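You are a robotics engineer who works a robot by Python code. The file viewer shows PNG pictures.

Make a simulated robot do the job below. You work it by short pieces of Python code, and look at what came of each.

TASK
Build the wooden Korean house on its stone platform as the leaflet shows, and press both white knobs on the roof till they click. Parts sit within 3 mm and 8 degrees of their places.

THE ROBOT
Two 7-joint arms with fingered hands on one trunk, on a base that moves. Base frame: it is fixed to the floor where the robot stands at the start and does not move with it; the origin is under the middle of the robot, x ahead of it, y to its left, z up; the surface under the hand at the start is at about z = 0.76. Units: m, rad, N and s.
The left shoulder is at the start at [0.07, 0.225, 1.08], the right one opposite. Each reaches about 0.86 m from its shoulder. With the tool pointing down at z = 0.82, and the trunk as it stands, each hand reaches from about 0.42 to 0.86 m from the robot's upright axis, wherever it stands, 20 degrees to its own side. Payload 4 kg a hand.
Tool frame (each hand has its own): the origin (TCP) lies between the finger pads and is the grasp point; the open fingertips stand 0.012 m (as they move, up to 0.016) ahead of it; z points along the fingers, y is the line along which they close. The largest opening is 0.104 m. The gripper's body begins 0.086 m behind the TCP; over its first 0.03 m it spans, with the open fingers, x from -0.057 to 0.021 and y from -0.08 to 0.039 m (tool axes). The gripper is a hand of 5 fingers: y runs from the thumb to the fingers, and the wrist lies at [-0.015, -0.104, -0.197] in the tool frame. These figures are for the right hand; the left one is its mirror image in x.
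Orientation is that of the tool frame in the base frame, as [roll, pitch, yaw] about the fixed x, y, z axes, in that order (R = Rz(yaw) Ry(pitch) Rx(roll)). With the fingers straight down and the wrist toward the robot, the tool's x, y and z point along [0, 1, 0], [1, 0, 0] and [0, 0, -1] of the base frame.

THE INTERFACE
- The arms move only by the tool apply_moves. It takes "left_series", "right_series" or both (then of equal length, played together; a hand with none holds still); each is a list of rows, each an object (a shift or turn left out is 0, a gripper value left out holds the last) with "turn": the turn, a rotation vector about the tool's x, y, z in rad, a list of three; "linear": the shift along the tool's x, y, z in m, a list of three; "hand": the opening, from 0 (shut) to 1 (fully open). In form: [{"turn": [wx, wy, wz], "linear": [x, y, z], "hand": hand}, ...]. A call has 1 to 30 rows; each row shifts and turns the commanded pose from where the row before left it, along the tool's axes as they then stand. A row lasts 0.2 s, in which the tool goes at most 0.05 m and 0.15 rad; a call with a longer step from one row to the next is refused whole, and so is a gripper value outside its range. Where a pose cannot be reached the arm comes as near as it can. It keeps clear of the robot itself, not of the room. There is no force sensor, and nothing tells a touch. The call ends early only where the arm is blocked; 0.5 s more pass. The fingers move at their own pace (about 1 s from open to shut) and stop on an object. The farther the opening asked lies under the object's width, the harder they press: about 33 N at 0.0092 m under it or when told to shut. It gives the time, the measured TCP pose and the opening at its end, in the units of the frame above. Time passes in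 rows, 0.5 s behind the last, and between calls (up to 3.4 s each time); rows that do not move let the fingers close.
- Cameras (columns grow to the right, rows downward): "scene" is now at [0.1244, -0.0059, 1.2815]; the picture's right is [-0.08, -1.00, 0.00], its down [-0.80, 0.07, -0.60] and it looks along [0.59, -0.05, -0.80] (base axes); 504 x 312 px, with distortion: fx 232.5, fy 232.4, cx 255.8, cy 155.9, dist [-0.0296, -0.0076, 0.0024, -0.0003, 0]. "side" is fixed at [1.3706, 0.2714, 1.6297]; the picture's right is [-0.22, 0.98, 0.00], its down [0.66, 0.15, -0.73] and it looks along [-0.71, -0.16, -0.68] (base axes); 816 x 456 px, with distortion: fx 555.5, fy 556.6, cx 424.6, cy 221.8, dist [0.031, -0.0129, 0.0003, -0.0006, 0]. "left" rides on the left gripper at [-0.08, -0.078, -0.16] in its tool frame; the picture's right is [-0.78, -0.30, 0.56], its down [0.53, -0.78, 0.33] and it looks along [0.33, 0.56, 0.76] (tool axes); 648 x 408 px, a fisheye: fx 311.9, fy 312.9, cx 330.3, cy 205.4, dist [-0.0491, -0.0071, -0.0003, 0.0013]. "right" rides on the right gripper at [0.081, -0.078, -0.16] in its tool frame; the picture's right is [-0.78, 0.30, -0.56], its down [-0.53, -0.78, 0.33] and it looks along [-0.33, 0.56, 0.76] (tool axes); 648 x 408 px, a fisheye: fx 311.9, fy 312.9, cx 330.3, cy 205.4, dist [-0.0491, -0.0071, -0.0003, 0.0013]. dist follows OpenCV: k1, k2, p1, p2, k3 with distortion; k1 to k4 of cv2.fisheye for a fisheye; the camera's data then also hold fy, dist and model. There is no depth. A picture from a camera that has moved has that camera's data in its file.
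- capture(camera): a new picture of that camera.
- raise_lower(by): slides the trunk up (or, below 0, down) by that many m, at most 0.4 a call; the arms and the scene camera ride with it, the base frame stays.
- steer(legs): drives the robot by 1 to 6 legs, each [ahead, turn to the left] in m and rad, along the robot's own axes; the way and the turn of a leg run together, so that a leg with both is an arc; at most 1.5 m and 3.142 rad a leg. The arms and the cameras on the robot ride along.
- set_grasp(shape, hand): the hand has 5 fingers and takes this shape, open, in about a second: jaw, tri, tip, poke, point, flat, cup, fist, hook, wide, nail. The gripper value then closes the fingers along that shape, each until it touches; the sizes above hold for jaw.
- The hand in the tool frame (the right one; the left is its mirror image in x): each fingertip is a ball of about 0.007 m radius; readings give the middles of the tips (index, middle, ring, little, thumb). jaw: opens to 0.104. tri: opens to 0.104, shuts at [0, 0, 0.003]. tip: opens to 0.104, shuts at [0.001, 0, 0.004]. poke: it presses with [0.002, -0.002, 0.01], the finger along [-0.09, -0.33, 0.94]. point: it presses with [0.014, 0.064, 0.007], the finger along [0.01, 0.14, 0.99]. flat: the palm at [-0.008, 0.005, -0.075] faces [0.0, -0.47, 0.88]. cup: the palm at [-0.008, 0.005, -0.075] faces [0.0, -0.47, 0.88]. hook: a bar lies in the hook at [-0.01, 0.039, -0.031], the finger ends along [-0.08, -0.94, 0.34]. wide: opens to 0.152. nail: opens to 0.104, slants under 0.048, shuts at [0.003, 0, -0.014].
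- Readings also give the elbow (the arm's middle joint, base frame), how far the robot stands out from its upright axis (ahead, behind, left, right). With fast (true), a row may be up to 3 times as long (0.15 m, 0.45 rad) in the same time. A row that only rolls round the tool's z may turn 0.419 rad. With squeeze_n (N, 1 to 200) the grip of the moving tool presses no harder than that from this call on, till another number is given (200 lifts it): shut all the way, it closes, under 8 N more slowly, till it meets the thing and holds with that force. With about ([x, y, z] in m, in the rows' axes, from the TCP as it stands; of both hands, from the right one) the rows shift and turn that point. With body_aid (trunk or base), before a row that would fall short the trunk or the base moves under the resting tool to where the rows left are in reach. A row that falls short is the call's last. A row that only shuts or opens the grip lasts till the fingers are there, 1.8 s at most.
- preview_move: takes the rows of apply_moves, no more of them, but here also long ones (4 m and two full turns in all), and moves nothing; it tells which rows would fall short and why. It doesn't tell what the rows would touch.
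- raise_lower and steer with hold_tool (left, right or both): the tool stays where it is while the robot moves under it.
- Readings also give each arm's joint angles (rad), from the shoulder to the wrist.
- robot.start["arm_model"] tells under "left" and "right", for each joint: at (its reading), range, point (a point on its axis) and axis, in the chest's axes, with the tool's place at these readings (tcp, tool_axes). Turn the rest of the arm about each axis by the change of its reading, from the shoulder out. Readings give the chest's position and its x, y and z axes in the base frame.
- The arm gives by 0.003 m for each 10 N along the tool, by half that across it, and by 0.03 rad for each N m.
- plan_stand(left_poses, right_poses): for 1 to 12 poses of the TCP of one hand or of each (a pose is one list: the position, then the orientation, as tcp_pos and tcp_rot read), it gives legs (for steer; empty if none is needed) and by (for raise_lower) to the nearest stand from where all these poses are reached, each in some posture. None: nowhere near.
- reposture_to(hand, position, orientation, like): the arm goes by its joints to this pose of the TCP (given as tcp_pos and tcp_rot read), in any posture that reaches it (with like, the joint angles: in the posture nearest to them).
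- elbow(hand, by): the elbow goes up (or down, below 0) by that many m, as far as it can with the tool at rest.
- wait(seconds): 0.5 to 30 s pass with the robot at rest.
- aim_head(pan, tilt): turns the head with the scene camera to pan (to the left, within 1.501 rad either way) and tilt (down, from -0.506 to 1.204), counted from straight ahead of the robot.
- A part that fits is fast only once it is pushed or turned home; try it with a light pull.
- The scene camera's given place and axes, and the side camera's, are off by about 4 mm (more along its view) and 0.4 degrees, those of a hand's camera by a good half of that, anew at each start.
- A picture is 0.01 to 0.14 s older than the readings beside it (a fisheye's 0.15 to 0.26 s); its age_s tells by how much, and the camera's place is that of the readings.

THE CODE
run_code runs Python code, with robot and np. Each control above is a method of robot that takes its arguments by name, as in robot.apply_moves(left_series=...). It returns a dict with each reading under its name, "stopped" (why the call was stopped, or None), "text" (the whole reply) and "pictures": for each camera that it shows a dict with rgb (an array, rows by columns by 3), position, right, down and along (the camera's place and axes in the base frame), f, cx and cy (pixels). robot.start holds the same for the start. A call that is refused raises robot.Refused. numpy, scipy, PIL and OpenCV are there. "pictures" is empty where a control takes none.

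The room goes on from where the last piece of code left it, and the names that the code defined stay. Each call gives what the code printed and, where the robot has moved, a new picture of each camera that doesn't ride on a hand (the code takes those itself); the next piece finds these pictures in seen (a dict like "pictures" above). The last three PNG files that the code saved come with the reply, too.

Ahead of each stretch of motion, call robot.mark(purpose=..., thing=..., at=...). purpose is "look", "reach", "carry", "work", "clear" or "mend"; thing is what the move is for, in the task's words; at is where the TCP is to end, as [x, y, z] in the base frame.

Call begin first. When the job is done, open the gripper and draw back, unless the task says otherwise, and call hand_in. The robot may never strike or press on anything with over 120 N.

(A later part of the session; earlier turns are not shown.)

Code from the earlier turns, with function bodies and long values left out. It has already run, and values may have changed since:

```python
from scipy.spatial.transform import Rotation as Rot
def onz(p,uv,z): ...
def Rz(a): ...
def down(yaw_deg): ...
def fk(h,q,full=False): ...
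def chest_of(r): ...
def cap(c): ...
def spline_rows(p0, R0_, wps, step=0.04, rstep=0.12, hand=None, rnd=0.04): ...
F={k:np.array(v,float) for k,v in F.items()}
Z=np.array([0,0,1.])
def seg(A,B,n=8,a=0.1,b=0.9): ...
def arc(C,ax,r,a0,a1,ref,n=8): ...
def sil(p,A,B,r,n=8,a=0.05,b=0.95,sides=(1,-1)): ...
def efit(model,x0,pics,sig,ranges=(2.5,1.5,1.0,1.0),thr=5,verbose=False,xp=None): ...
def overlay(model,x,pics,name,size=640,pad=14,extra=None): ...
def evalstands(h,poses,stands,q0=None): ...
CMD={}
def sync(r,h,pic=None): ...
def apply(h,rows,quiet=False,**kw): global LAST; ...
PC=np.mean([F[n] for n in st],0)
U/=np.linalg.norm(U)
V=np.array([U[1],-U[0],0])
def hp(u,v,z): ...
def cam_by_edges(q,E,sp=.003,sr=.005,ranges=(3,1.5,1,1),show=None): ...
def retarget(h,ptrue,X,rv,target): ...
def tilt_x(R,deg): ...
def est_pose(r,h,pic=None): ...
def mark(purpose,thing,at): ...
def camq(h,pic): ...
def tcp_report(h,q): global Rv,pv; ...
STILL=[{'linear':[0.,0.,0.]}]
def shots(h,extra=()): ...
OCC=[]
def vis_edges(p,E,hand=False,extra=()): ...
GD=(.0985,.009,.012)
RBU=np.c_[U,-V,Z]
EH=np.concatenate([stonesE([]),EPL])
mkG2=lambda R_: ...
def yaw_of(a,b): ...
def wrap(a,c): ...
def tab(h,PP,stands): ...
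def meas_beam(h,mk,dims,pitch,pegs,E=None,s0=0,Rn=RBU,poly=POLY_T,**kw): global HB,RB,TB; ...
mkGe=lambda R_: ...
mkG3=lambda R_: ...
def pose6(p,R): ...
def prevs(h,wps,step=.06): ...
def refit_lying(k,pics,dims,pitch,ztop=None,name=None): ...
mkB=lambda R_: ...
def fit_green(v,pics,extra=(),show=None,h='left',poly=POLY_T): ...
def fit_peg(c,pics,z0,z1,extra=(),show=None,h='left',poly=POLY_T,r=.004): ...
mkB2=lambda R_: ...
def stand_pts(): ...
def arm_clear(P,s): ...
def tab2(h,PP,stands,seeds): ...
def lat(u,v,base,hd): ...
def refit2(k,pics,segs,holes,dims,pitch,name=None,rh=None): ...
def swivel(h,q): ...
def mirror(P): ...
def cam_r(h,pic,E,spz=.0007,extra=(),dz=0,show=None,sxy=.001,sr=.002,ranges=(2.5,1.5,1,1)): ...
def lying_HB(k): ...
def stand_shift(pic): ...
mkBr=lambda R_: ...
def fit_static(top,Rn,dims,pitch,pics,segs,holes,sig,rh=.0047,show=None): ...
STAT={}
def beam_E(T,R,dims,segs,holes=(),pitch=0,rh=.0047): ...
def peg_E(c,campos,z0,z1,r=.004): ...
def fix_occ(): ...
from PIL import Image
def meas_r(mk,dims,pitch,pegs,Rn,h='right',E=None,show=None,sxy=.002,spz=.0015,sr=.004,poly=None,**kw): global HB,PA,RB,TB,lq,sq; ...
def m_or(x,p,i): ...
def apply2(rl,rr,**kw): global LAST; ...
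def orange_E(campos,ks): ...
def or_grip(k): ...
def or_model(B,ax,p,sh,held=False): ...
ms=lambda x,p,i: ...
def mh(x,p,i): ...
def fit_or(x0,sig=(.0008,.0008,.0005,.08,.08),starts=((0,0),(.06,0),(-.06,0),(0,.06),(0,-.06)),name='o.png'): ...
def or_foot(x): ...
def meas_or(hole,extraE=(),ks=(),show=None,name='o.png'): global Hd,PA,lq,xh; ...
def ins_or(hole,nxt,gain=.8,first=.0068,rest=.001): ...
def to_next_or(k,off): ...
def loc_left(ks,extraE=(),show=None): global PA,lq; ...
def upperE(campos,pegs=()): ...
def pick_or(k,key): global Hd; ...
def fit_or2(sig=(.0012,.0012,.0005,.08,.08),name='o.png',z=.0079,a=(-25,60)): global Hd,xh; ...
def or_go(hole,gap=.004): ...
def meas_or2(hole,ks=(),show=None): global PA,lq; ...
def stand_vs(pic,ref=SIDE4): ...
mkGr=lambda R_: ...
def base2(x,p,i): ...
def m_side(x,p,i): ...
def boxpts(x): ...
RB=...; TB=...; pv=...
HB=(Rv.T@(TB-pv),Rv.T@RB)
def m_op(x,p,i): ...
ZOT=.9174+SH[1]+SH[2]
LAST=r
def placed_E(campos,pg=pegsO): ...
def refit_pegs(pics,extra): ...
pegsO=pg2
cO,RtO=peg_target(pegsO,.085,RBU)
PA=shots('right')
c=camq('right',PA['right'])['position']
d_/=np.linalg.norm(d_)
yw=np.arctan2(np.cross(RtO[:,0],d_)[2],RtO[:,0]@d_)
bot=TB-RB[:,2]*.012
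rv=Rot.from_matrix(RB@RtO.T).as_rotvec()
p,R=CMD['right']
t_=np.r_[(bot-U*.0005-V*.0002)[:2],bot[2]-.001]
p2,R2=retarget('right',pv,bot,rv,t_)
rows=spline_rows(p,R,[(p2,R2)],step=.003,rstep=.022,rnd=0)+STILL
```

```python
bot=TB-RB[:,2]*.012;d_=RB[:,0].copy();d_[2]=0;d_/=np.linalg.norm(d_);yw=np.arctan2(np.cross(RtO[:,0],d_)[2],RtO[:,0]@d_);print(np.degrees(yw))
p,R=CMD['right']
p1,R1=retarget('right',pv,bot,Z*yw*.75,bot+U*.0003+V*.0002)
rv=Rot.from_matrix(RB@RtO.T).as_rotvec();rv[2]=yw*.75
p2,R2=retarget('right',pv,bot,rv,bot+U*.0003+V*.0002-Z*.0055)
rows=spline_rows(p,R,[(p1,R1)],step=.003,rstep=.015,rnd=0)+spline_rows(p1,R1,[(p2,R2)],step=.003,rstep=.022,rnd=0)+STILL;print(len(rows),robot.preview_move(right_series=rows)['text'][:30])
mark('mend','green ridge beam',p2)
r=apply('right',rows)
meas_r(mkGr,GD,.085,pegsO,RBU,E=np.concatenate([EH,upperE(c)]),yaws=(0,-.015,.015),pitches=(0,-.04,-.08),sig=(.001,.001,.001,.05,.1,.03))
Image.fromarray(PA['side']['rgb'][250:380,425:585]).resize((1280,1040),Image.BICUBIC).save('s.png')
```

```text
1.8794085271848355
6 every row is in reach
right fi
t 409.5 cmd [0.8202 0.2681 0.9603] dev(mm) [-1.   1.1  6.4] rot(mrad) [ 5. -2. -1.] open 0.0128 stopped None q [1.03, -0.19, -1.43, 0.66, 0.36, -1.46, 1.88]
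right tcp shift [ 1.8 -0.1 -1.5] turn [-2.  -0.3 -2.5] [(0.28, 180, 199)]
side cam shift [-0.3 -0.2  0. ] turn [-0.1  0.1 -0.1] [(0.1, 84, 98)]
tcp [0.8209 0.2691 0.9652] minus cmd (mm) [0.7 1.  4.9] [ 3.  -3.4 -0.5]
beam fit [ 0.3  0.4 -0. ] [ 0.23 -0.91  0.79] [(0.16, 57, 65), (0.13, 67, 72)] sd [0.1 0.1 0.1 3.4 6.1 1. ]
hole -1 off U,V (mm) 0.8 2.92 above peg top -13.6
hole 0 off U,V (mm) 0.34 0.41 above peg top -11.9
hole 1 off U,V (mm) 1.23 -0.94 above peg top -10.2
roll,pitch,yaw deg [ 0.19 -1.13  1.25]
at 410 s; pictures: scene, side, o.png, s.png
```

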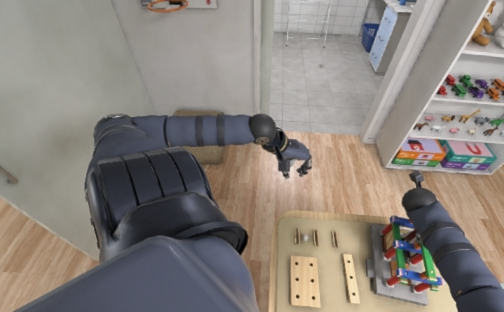

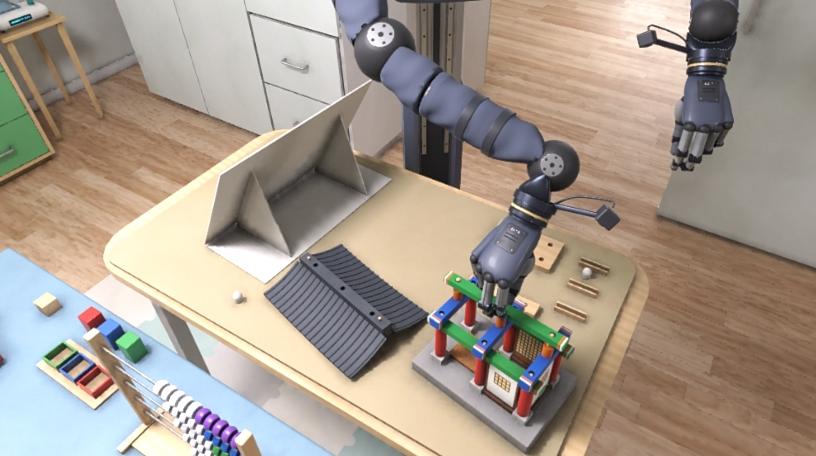

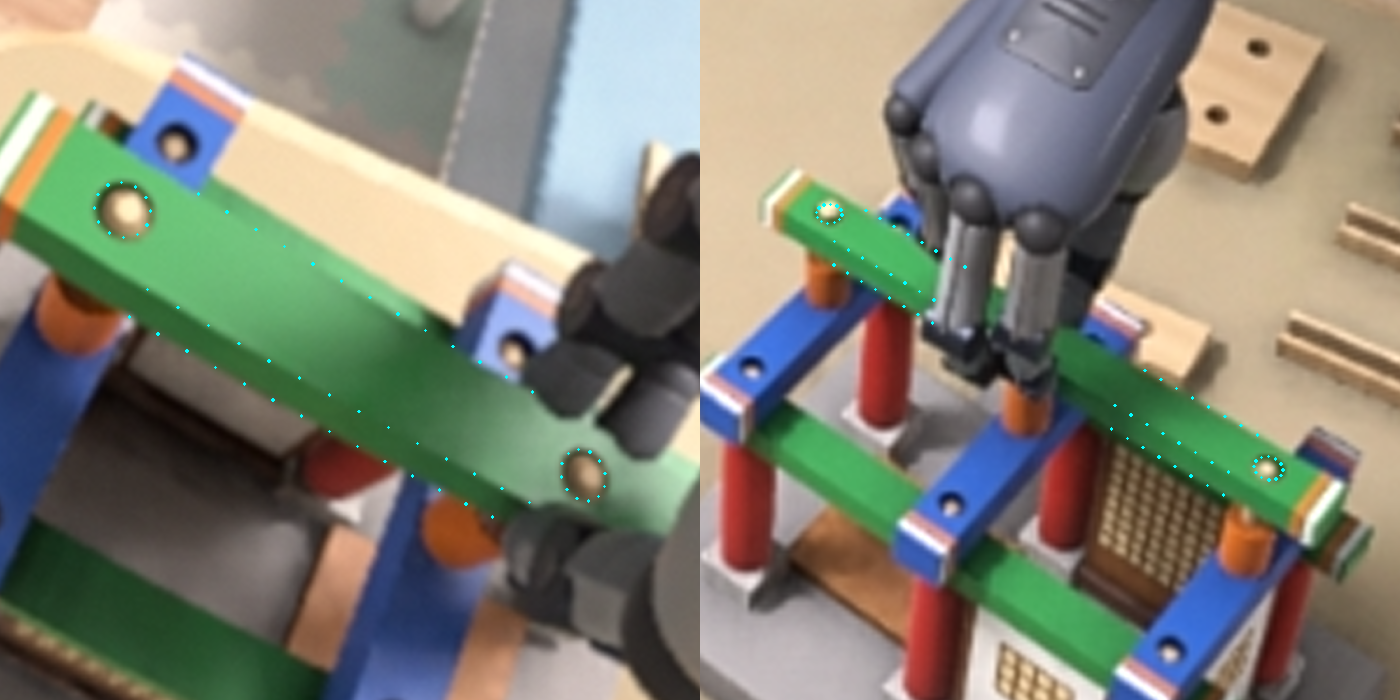

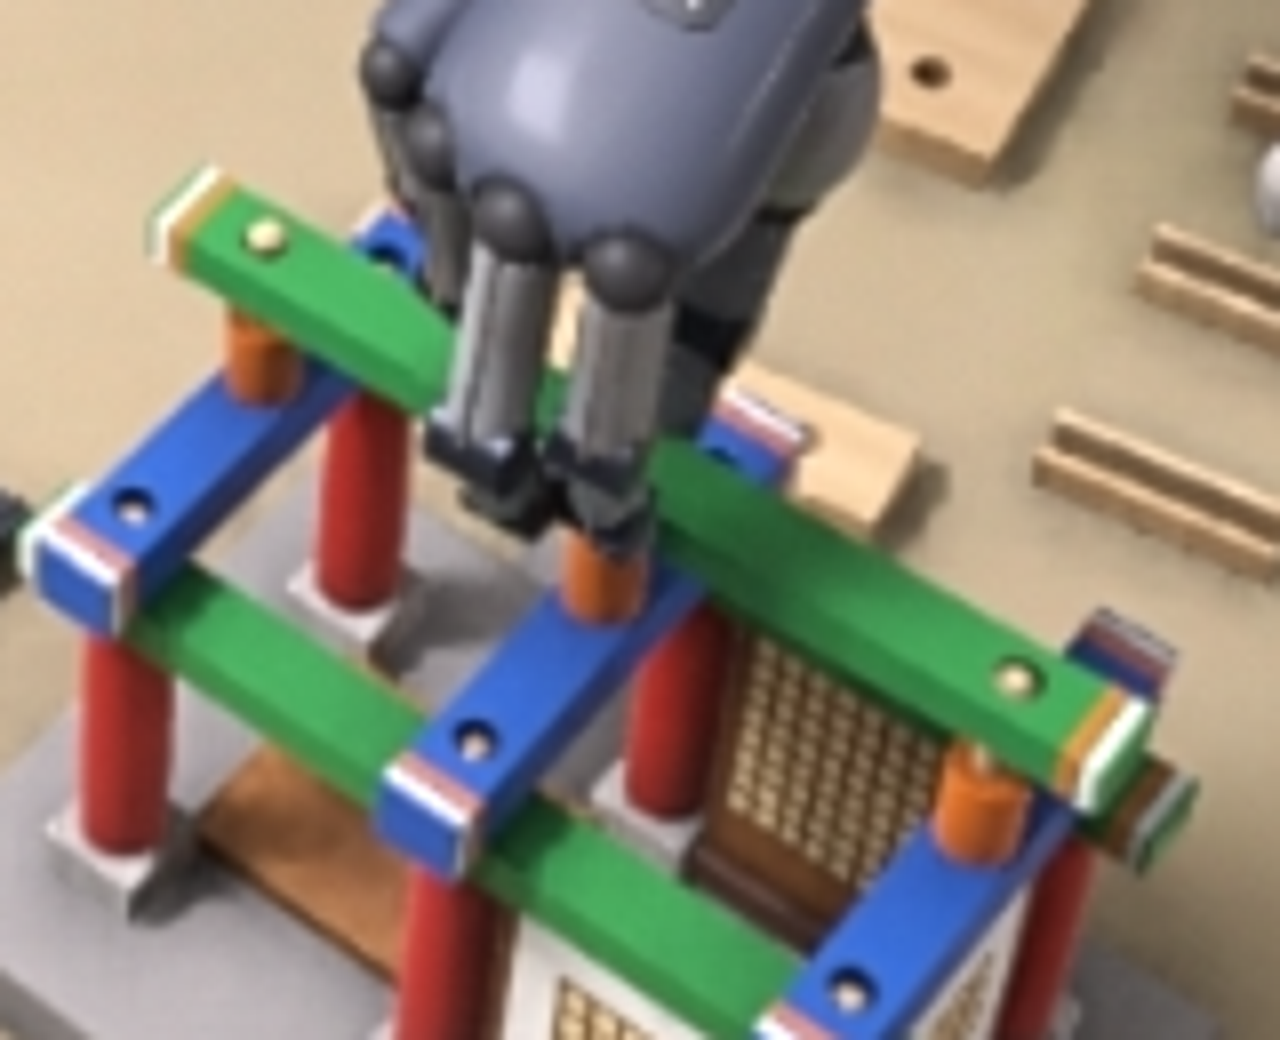

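```python
bot=TB-RB[:,2]*.012;rv=Rot.from_matrix(RB@RtO.T).as_rotvec();rv[2]*=.7;rv[:2]*=.8
p,R=CMD['right'];dz0=(est_pose(LAST,'right')[0]-p)[2]
t1=bot-U*.0005-V*.0006-Z*.003
p1,R1=retarget('right',pv,bot,rv,t1);p2=p1-Z*(t1[2]-.939-.0012)
rows=spline_rows(p,R,[(p1,R1)],step=.003,rstep=.02,rnd=0)+spline_rows(p1,R1,[(p2,R1)],step=.004,rnd=0);print(len(rows),robot.preview_move(right_series=rows)['text'][:30])
mark('carry','green ridge beam',p2)
r=apply('right',rows);dz=(est_pose(r,'right')[0]-p2)[2]-dz0;print('extra dz',dz*1000)
if dz<.003:
    mark('clear','green ridge beam',p2+Z*.045)
    r=apply('right',[{'hand':.3}]+spline_rows(p2,R1,[(p2+Z*.008,R1)],step=.008,rnd=0)+spline_rows(p2+Z*.008,R1,[(p2+Z*.045,R1)],step=.02,rnd=0)+STILL)
PA=shots('right');Image.fromarray(PA['right']['rgb']).save('r.png');stand_vs(PA['side'])
Image.fromarray(PA['side']['rgb'][250:380,425:585]).resize((1280,1040),Image.BICUBIC).save('s.png')
```

```text
5 every row is in reach
right fi
t 411.1 cmd [0.8195 0.2681 0.9484] dev(mm) [-1.6  1.8  7.3] rot(mrad) [ 4. -3.  2.] open 0.0127 stopped None q [1.03, -0.24, -1.43, 0.55, 0.35, -1.42, 1.87]
extra dz 0.9241267548959486
t 413.4 cmd [0.8195 0.2681 0.9934] dev(mm) [-1.2  1.6  6.7] rot(mrad) [ 5. -6.  1.] open 0.0311 stopped None q [1.1, -0.16, -1.46, 0.76, 0.44, -1.56, 1.9]
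stand px shift vs ref [([-1.409999966621399, 1.7400000095367432], 0.806), ([-0.20999999344348907, 0.6299999952316284], 0.985), None, ([0.8100000023841858, 1.25], 0.943)]
at 413 s; pictures: scene, side, r.png, s.png
```

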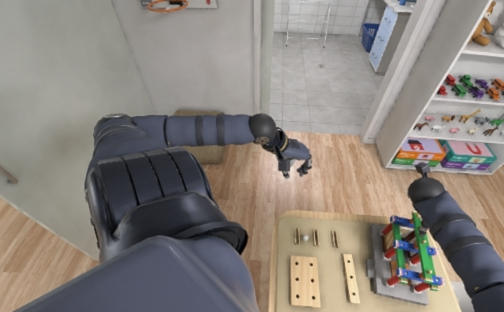

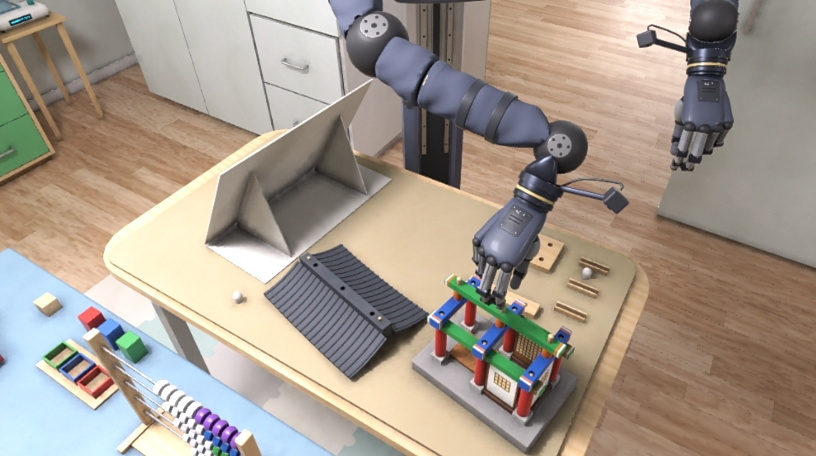

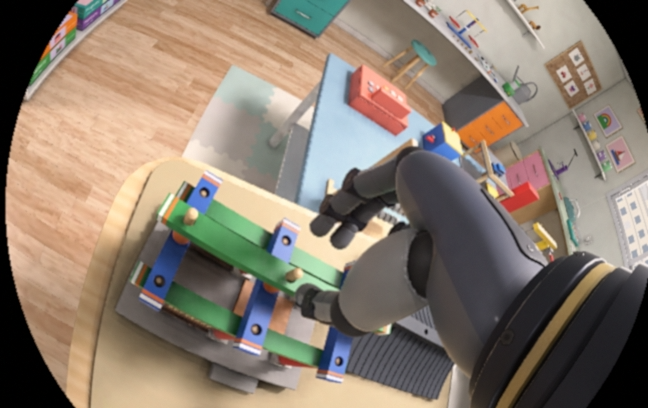

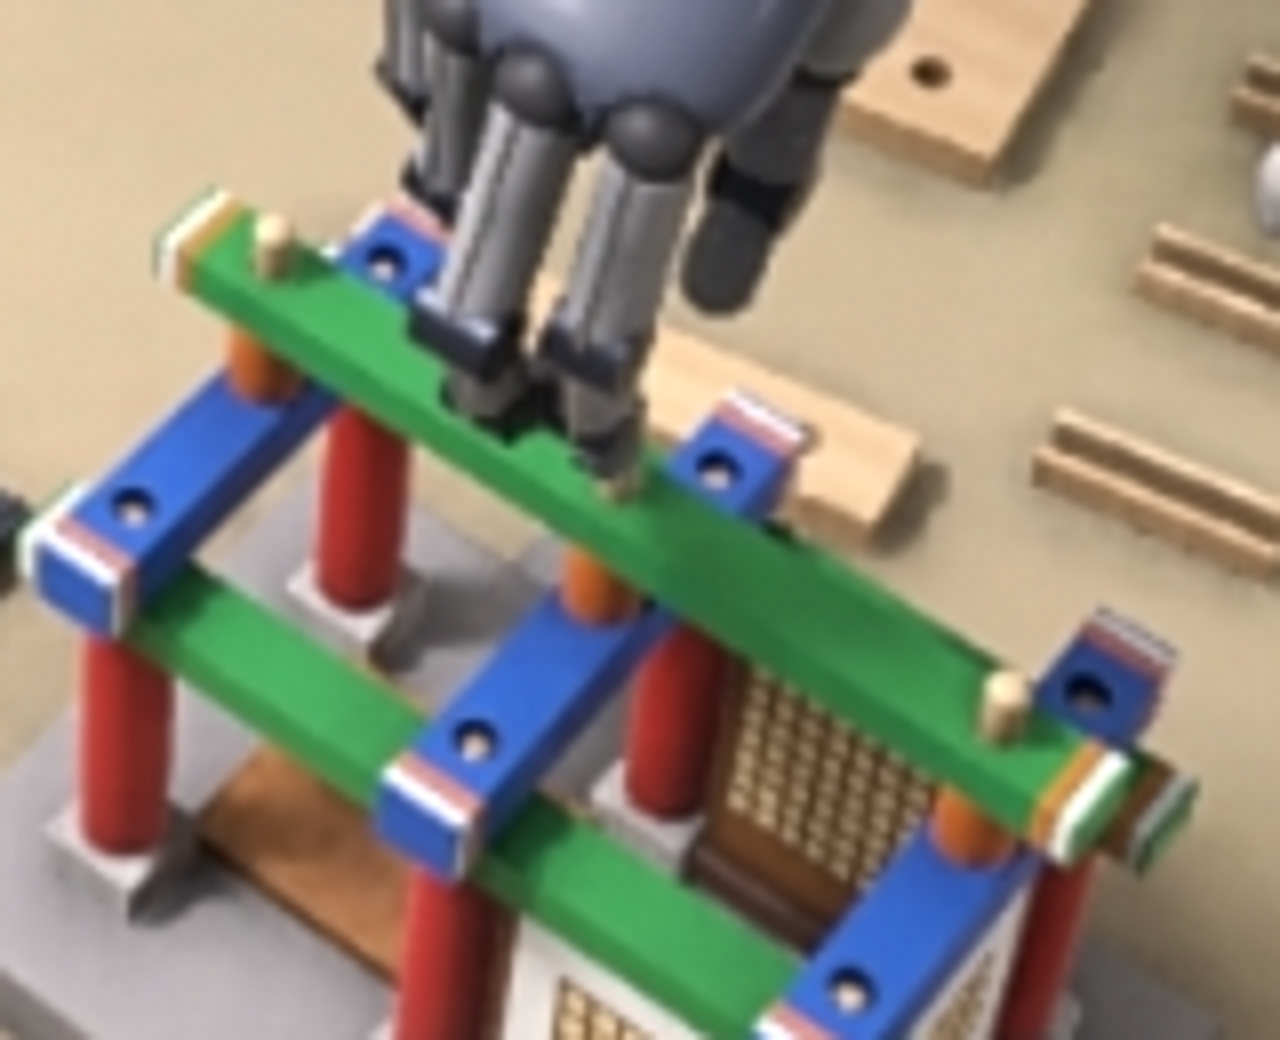

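```python
topG=np.r_[cO[:2],.951]
OCC.append((topG-Z*.0062,OCC[-4][1].copy(),np.array([.0984,.0078,.0058])));print(OCC[-1])
c=camq('right',PA['right'])['position'];s=camq('side',PA['side'])
lq=cam_r('right',PA['right'],np.concatenate([EH,upperE(c)]),sxy=.002,spz=.003,sr=.004,ranges=(4,2.5,1.5,1,1),dz=-.002)
p,R=CMD['right'];hb=[(p+R@np.array([-.015,-.01,-.07]),R.T,np.array([.045,.06,.08]))]
sq=cam_by_edges(s,vis_edges(s,EH,False,hb),sp=.001,sr=.0005);print('side',cam_by_edges.info);tcp_report('right',lq)
def m_top(x,p,i):
    R=Rot.from_rotvec(x[3:6]).as_matrix()@RBU;C=x[:3];a,b,n=R.T;sg=np.sign((p['position']-C)@b);o=[]
    for (s0,s1) in([(.012,.075)] if i==0 else [(-.075,-.045),(.018,.075)]):
        for sb in(1,-1): o.append(seg(C+a*s0+b*sb*.009,C+a*s1+b*sb*.009,10,0,1))
        o.append(seg(C+a*s0+b*sg*.009-n*.012,C+a*s1+b*sg*.009-n*.012,10,0,1))
    for k in((1,2) if i==0 else (0,2)):
        B=np.r_[x[6+2*k:8+2*k],C[2]];T=np.r_[B[:2],x[12]];v=p['position']-B
        o+=[sil(p,B,T,.004,5,.1,.9),arc(T,Z,.0034,125,235,v,6),arc(B,Z,.004,-60,60,v,5)]
    return np.concatenate(o)
x0=np.r_[topG,0,0,0,np.array(pegsO)[:,:2].ravel(),ZOT]
xt=efit(m_top,x0,[lq,sq],[.001,.001,.002,.02,.01,.02]+[.0015]*6+[.002],ranges=(3,2,1,1));print(((xt-x0)*1000).round(2),efit.rms,(efit.sd*1000).round(2));overlay(m_top,xt,[lq,sq],'o.png',size=750,pad=15)
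print([((xt[6+2*k:8+2*k]-PC[:2])@np.c_[U[:2],V[:2]]*1000).round(2).tolist() for k in range(3)],xt[2],xt[12])
RQ6=lq
```

```text
(array([0.81711803, 0.26874729, 0.9448    ]), array([[ 0.46919837,  0.8830928 ,  0.        ],
       [ 0.8830928 , -0.46919837,  0.        ],
       [ 0.        ,  0.        ,  1.        ]]), array([0.0984, 0.0078, 0.0058]))
right tcp shift [ 2.5  0.2 -0.9] turn [ 2.5  4.1 -0.2] [(0.29, 202, 232)]
side cam shift [-0.4 -0.2 -0.2] turn [-0.   0.  -0.1] [(0.1, 87, 103)]
tcp [0.8207 0.2699 0.9972] minus cmd (mm) [1.2 1.8 3.8] [ 7.8 -2.3  3.5]
[ 0.04 -0.02  0.51 -0.89  6.24 -7.9  -0.    0.62 -0.01 -0.37  1.15 -0.31  0.29] [(0.22, 61, 72), (0.14, 92, 102)] [0.48 0.88 0.14 4.45 6.33 1.76 0.29 0.17 0.1  0.17 0.11 0.08 0.21]
[[-84.57, -1.9], [-0.03, -0.8], [84.65, -0.3]] 0.9515086783286986 0.9642679672647901
at 413 s; pictures: o.png
```

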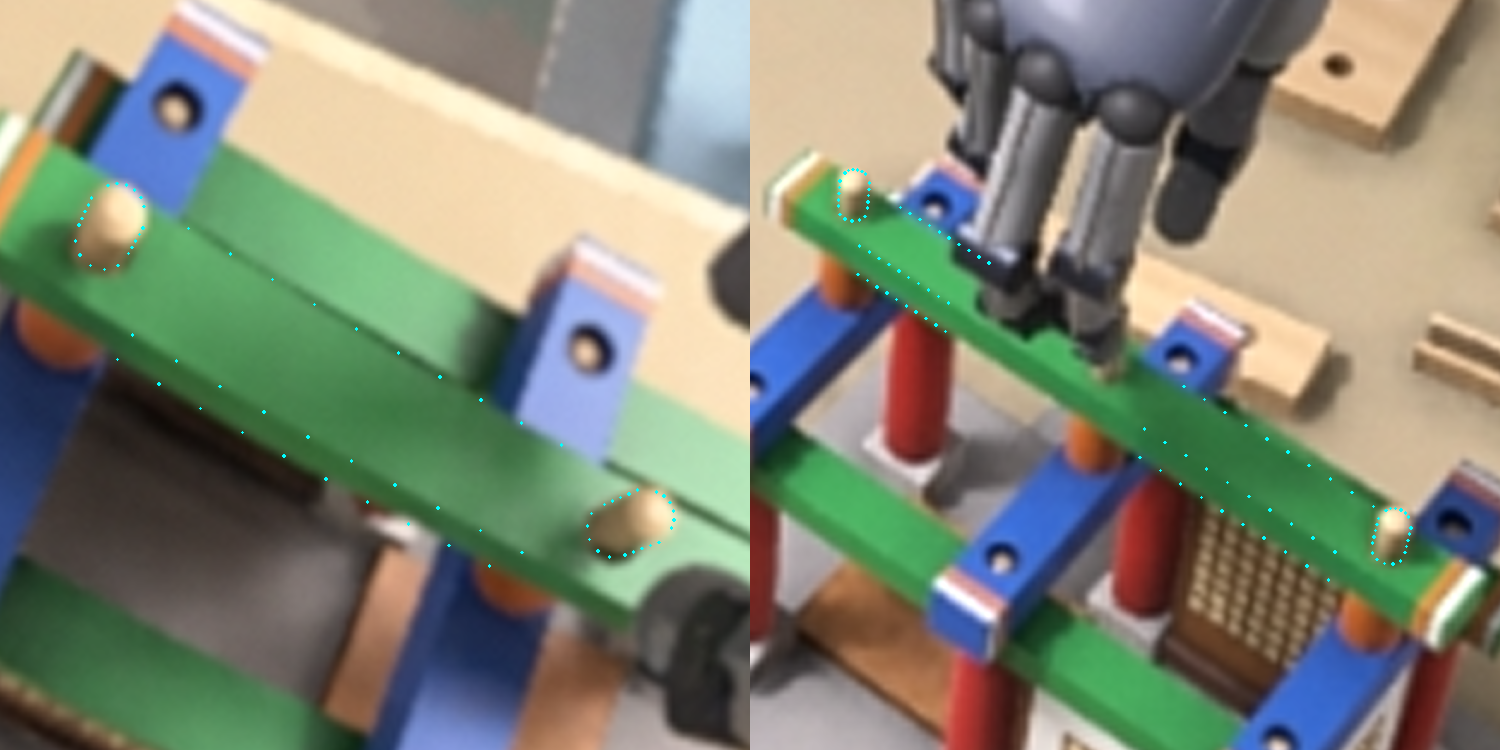

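```python
pegsT=[np.r_[xt[6+2*k:8+2*k],.9645] for k in range(3)];STAT['g3']=(np.r_[xt[:2],.951],Rz(xt[5])@RBU)
S=PA['side']
Image.fromarray(S['rgb'][230:390,220:440]).resize((1540,1120),Image.BICUBIC).save('a.png')
a=np.concatenate([S['rgb'][282:312,222:252],S['rgb'][258:288,572:602]],1);Image.fromarray(a).resize((1200,600),Image.BICUBIC).save('b.png')
k1=np.array([.759,-.244,.785]);k2=np.array([.540,.424,.785]);kR=hp(-.105,0,1.0);kL=hp(.105,0,1.0);print(kR,kL)
st=[(.2257,.0497,np.degrees(.354),z) for z in (1.25,1.29,1.33,1.37,1.41)]
for yaw in(100,115,130,145):
    m,Q,P=evalstands('right',[(k1,down(yaw)),(k1+Z*.08,down(yaw)),(kR,down(yaw))],st,[0.3,0.6,-0.3,1.2,1.2,-1.2,-1.2]);print(yaw,m.round(2).T.tolist(),Q[1,0].round(2),swivel('right',Q[1,0])[0])
m,Q,P=evalstands('left',[(F['rf_m'],down(-32)),(F['rf_m']+Z*.06,down(-32)),(np.array([.75,.06,1.06]),down(-30)),(hp(0,0,1.03),down(-28)),(hp(0,0,.98),down(-28)),(kL,down(-10))],st,[0.6,0.1,-0.8,1.4,0.5,-1.2,0.1]);print(m.round(2))
```

```text
[0.76911022 0.17551764 1.        ] [0.86764188 0.36096713 1.        ]
100 [[0.68, 0.68, 0.52, 0.3, -0.07], [0.65, 0.66, 0.68, 0.68, 0.52], [0.79, 0.81, 0.84, 0.86, 0.85]] [ 0.14  0.94 -0.28  1.13  1.69 -1.32 -1.81] 74.0
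115 [[0.58, 0.58, 0.4, 0.15, -0.07], [0.54, 0.56, 0.58, 0.58, 0.4], [0.69, 0.72, 0.74, 0.77, 0.74]] [ 0.32  0.96 -0.52  1.03  1.74 -1.42 -2.02] 79.0
130 [[0.49, 0.5, 0.3, -0.01, -0.19], [0.45, 0.48, 0.49, 0.5, 0.3], [0.56, 0.59, 0.62, 0.64, 0.58]] [ 0.49  0.96 -0.77  0.95  1.77 -1.5  -2.23] 85.0
145 [[0.43, 0.45, 0.24, -0.16, -0.23], [0.37, 0.4, 0.43, 0.45, 0.24], [0.43, 0.46, 0.49, 0.51, 0.4]] [ 0.64  0.94 -0.99  0.9   1.76 -1.56 -2.43] 90.0
[[ 0.2   0.22  0.46  0.75  0.73  0.65]
 [ 0.18  0.21  0.46  0.73  0.7   0.61]
 [ 0.14  0.19  0.45  0.71  0.68  0.56]
 [ 0.08  0.16  0.44  0.68  0.65  0.48]
 [-0.3   0.11  0.43  0.65  0.61  0.36]]
at 413 s; pictures: a.png, b.png
```

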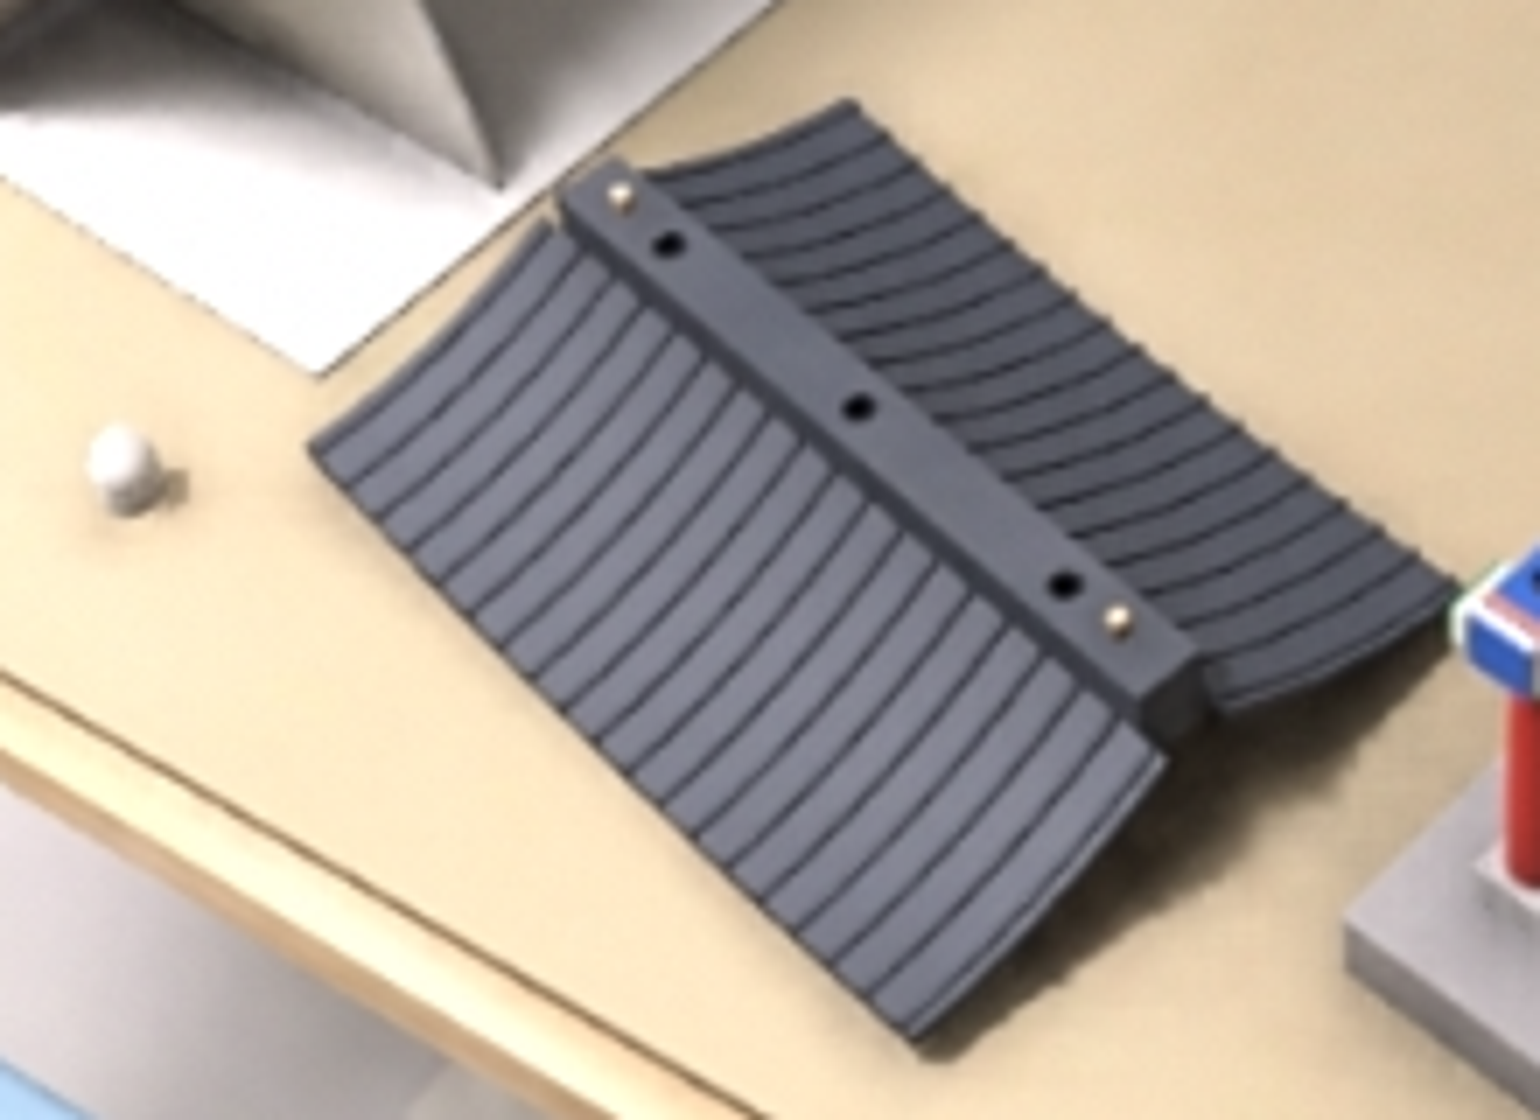

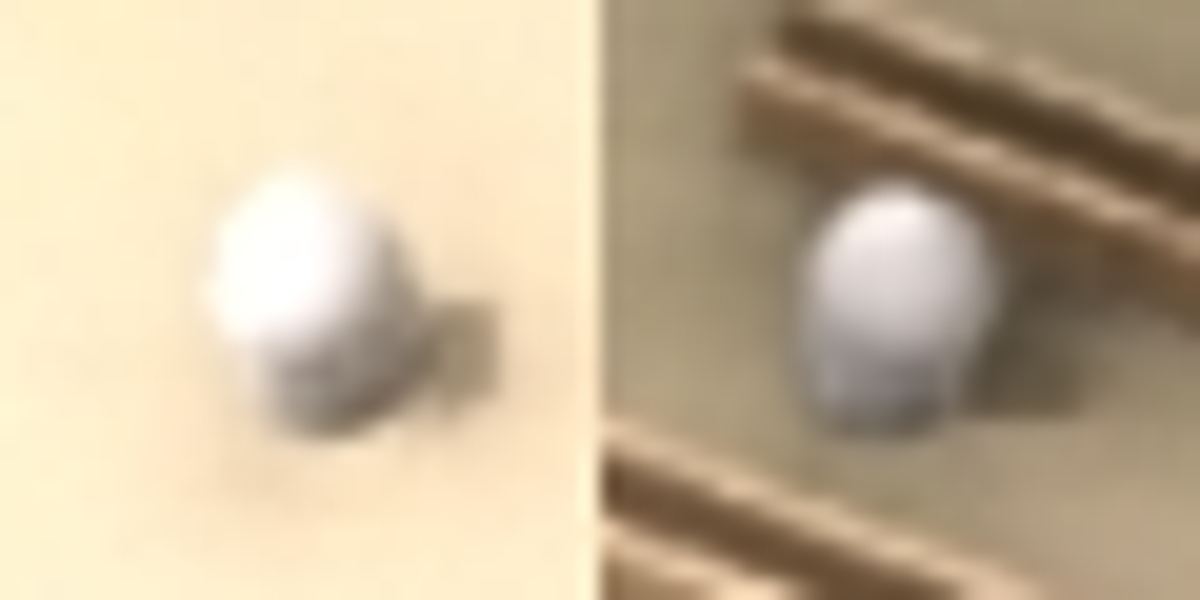

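```python
q=sq
def mat_pt(u,v,z): return onz(q,np.array([u,v],float),z).ravel()
SC={'far base':mat_pt(220+318/7-.5,230+375/7-.5,.769),'far top':mat_pt(219.5,177,1.027),'near top':mat_pt(371,80,1.027),'far foot':mat_pt(206,243,.769)};print({k:v.round(4) for k,v in SC.items()})
k1=mat_pt(220+125/7-.5,230+478/7-.5,.777);print('knob1',k1)
def stand_pts():
    a,b,f=SC['far top'],SC['near top'],SC['far foot'];o=[a+(b-a)*s+(f-a)*t for s in np.linspace(0,1,22) for t in np.linspace(0,1,12)];return np.array(o)
def arm_clear(h,r=None,dz=0):
    r=r or LAST;cp,cR=chest_of(r);p_,R_,P=fk(h,r[h+'_joint angles'],True);P=cp+P@cR.T+Z*dz;p_=cp+cR@p_+Z*dz;R_=cR@R_;S_=stand_pts();sx=1 if h=='right' else -1
    def dseg(A,B): t=np.clip((S_-A)@(B-A)/((B-A)@(B-A)),0,1);return np.linalg.norm(S_-A-t[:,None]*(B-A),axis=1).min()
    return dict(upper=round(dseg(P[1],P[3])-.06,3),fore=round(dseg(P[3],P[5])-.05,3),hand=round(dseg(P[5],p_+R_@[-.015*sx,0,-.05])-.045,3),cam=round(np.linalg.norm(S_-(p_+R_@[.085*sx,-.08,-.17]),axis=1).min()-.025,3))
RK=down(118);hk=np.r_[k1[:2]+[.012,-.005],.975]
p,R=CMD['right']
rr=spline_rows(p,R,[(p+np.array([0,-.03,.06]),R),(np.array([.84,.05,1.11]),down(35)),(np.array([.83,-.19,1.11]),down(95)),(hk+np.array([.015,-.01,.08]),RK),(hk,RK)],step=.045,rstep=.125,rnd=.04,hand=.36)
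p,R=CMD['left'];RR=tilt_x(down(-32.4),-2);hr=np.r_[F['rf_m'][:2],.995]
rl=spline_rows(p,R,[(np.array([.62,.27,1.06]),down(-15)),(hr+np.array([-.02,.05,.045]),RR),(hr,RR)],step=.045,rnd=.05,hand=.42)
print(len(rl),len(rr));n=min(30,max(len(rr),len(rl)+13));rl=[{'linear':[0.,0.,0.]}]*(n-len(rl))+rl;rr=rr+[{'linear':[0.,0.,0.]}]*(n-len(rr))
print(robot.preview_move(left_series=rl,right_series=rr)['text'][:400])
```

```text
{'far base': array([ 0.7035, -0.2131,  0.769 ]), 'far top': array([ 0.6904, -0.2501,  1.027 ]), 'near top': array([ 0.2997, -0.0893,  1.027 ]), 'far foot': array([ 0.6231, -0.3878,  0.769 ])}
knob1 [ 0.75664599 -0.24542446  0.777     ]
14 25
every row is in reach
left fingertips at the last pose, as now bent (base frame): [[0.748, -0.048, 0.993], [0.757, -0.034, 0.993], [0.74, -0.004, 1.051], [0.745, 0.006, 1.058], [0.716, -0.019, 0.992]]
right fingertips at the last pose, as now bent (base frame): [[0.756, -0.232, 0.975], [0.771, -0.223, 0.975], [0.799, -0.242, 1.035], [0.81, -0.239, 1.041], [0.785, -0.269, 0.976]]
at 413 s; pictures: scene, side
```

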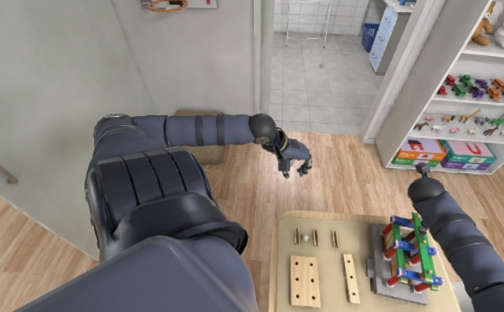

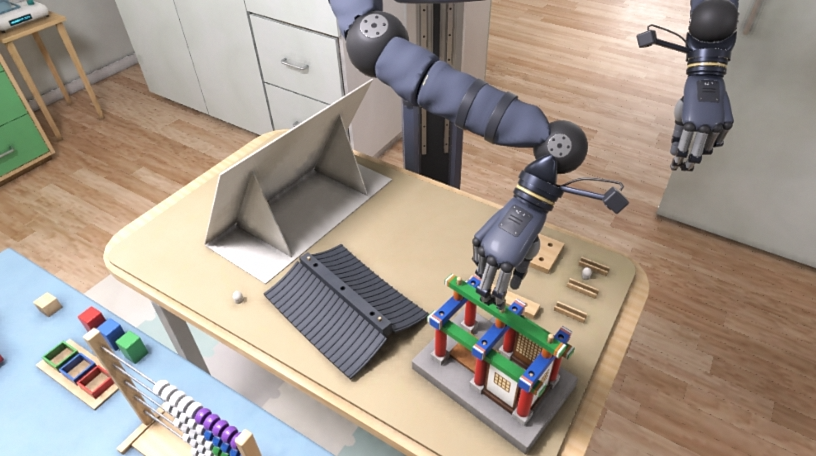

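```python
mark('reach','roof',np.r_[hr[:2],.885])
r=apply2(rl,rr)
print(r['right_elbow'],r['left_elbow'],swivel('right',r['right_joint angles']))
for dz in(0,-.055,-.11): print(dz,arm_clear('right',r,dz),arm_clear('left',r,dz))
SIDE6=cap('side');stand_vs(SIDE6);PR6=cap('right');PL6=cap('left');Image.fromarray(PR6['rgb']).save('r.png');Image.fromarray(PL6['rgb']).save('l.png')
```

```text
left t 419.3 cmd [ 0.7267 -0.0335  0.995 ] dev(mm) [ 2.6 -0.3  1.3] rot [-0. -2.  9.] open 0.0426 stopped None [0.8, -0.2, -1.36, 1.24, 0.43, -1.0, 0.51]
right t 419.3 cmd [ 0.7686 -0.2504  0.975 ] dev(mm) [-0.1  2.8  4.1] rot [ 7. -3.  6.] open 0.0364 stopped None [0.94, 1.23, -1.47, 1.16, 2.25, -1.27, -2.08]
[0.5732, -0.3832, 1.3347] [0.4618, 0.288, 1.1901] (np.float64(109.0), np.float64(0.16), array([ 0.37, -0.35, -0.23]), array([ 0.11, -0.3 , -0.08]))
0 {'upper': np.float64(0.29), 'fore': np.float64(0.172), 'hand': np.float64(0.053), 'cam': np.float64(0.144)} {'upper': np.float64(0.381), 'fore': np.float64(0.248), 'hand': np.float64(0.188), 'cam': np.float64(0.175)}
-0.055 {'upper': np.float64(0.24), 'fore': np.float64(0.132), 'hand': np.float64(0.064), 'cam': np.float64(0.11)} {'upper': np.float64(0.361), 'fore': np.float64(0.222), 'hand': np.float64(0.19), 'cam': np.float64(0.143)}
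-0.11 {'upper': np.float64(0.191), 'fore': np.float64(0.097), 'hand': np.float64(0.08), 'cam': np.float64(0.09)} {'upper': np.float64(0.344), 'fore': np.float64(0.206), 'hand': np.float64(0.197), 'cam': np.float64(0.125)}
stand px shift vs ref [([-0.7099999785423279, 1.899999976158142], 0.825), ([-0.2199999988079071, 0.6200000047683716], 0.98), None, ([0.7799999713897705, 1.25], 0.944)]
at 419 s; pictures: scene, side, r.png, l.png
```

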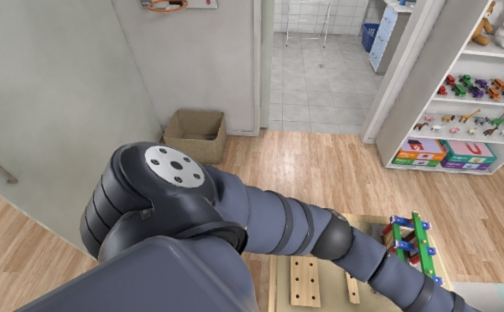

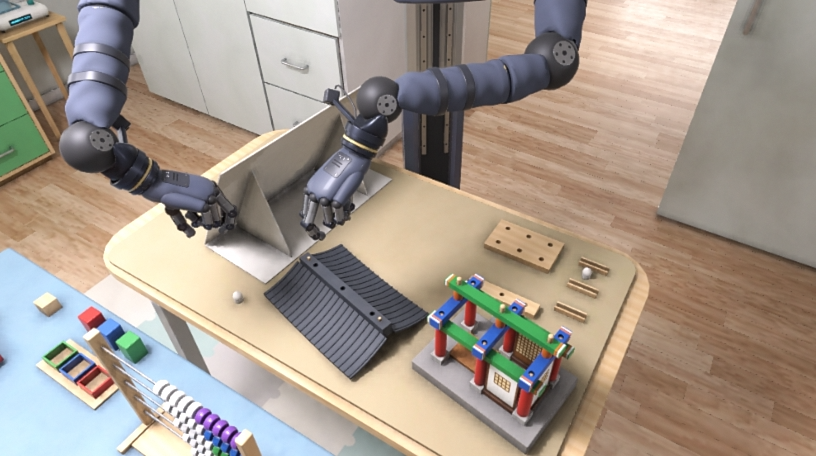

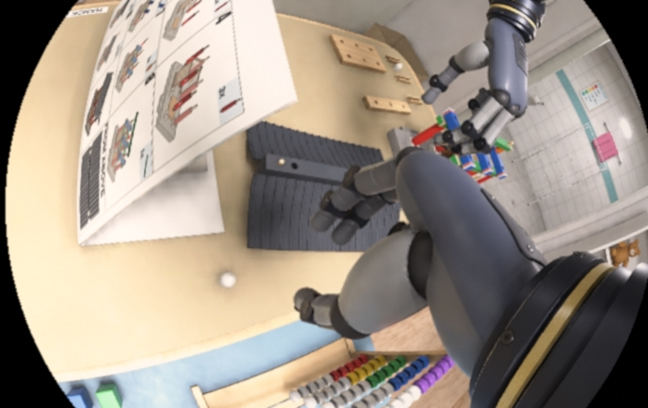

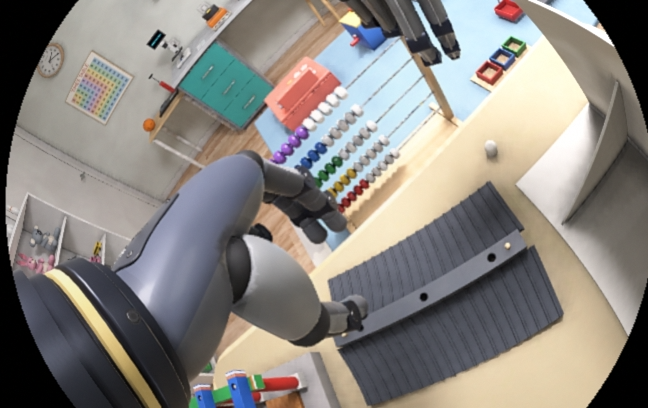

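```python
r=robot.raise_lower(by=-.12);LAST=r;sync(r,'right');sync(r,'left');print(CMD['left'][0],CMD['right'][0],r['chest position'],r['stopped'])
PA=shots('left');PR7=cap('right');stand_vs(PA['side'])
Image.fromarray(PR7['rgb']).resize((1296,816),Image.BICUBIC).save('r.png');Image.fromarray(PA['left']['rgb']).resize((1296,816),Image.BICUBIC).save('l.png')
```

```text
[ 0.72898932 -0.03333154  0.87683503] [ 0.76887616 -0.24874146  0.85961195] [0.2255, 0.05, 1.2893] None
stand px shift vs ref [([-0.8600000143051147, 1.350000023841858], 0.729), None, None, None]
at 421 s; pictures: scene, side, r.png, l.png
```

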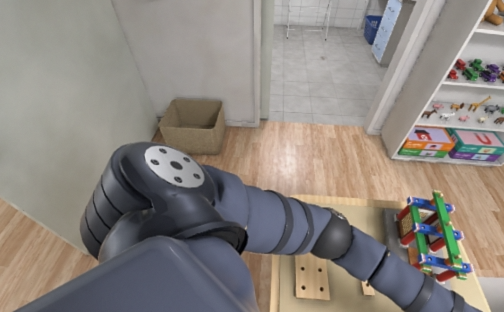

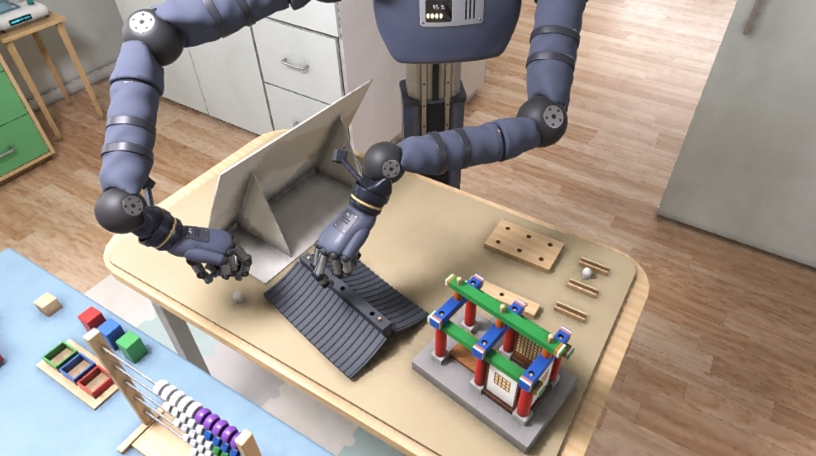

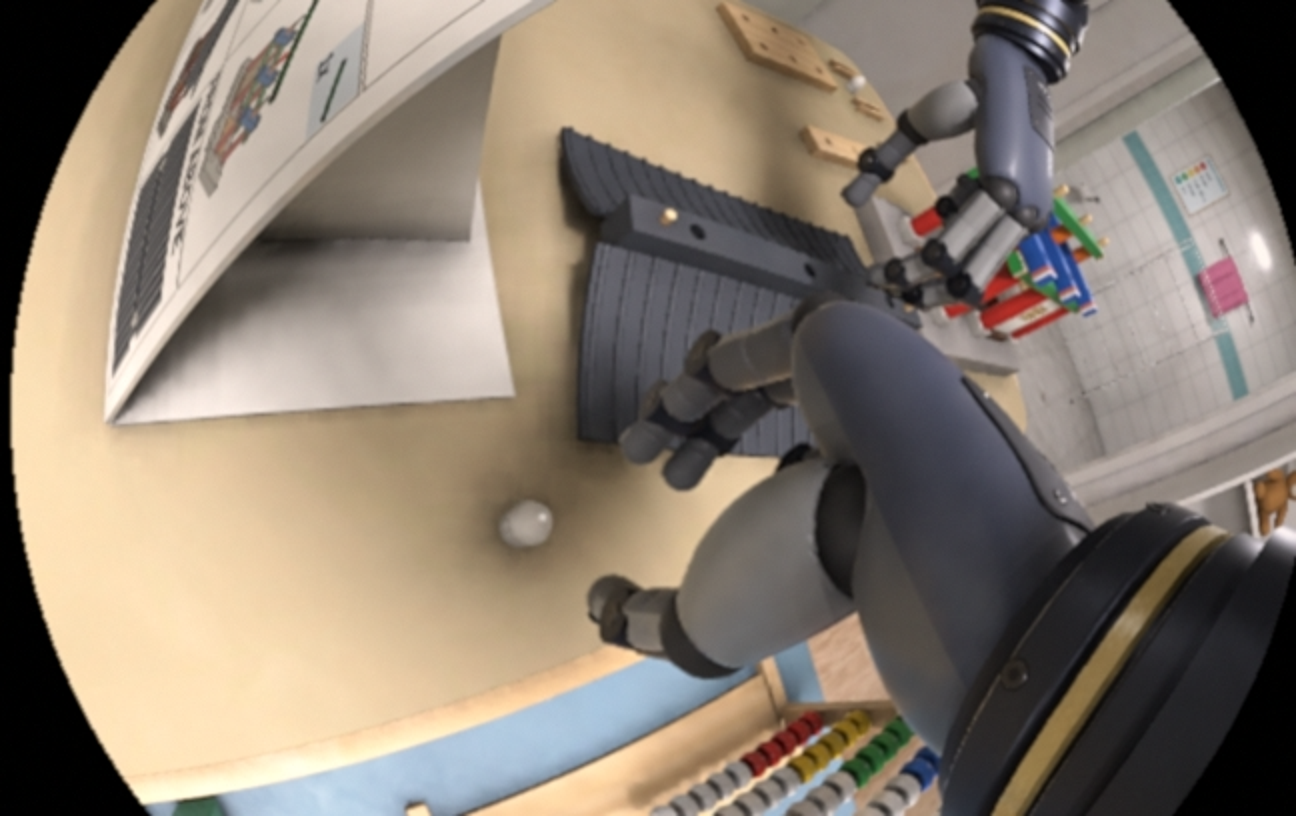

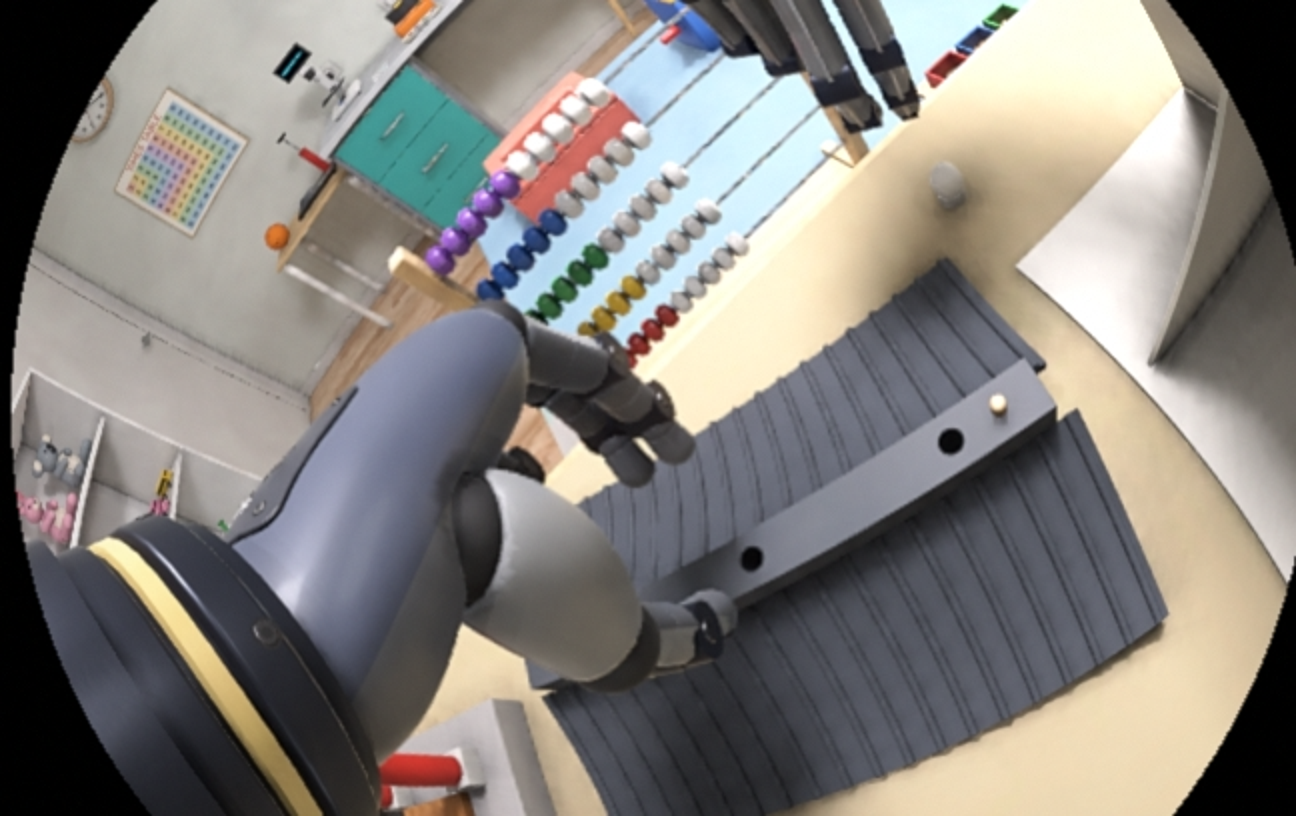

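```python
Image.fromarray(PR7['rgb'][50:150,265:385]).resize((1440,1200),Image.BICUBIC).save('a.png')
g=lambda a: (255*(a/255.)**.7).astype(np.uint8)
Image.fromarray(g(PA['left']['rgb'][150:260,455:575])).resize((1320,1210),Image.BICUBIC).save('b.png')
Image.fromarray(g(PA['side']['rgb'][300:380,335:435])).resize((1300,1040),Image.BICUBIC).save('c.png')
```

```text
at 421 s; pictures: a.png, b.png, c.png
```

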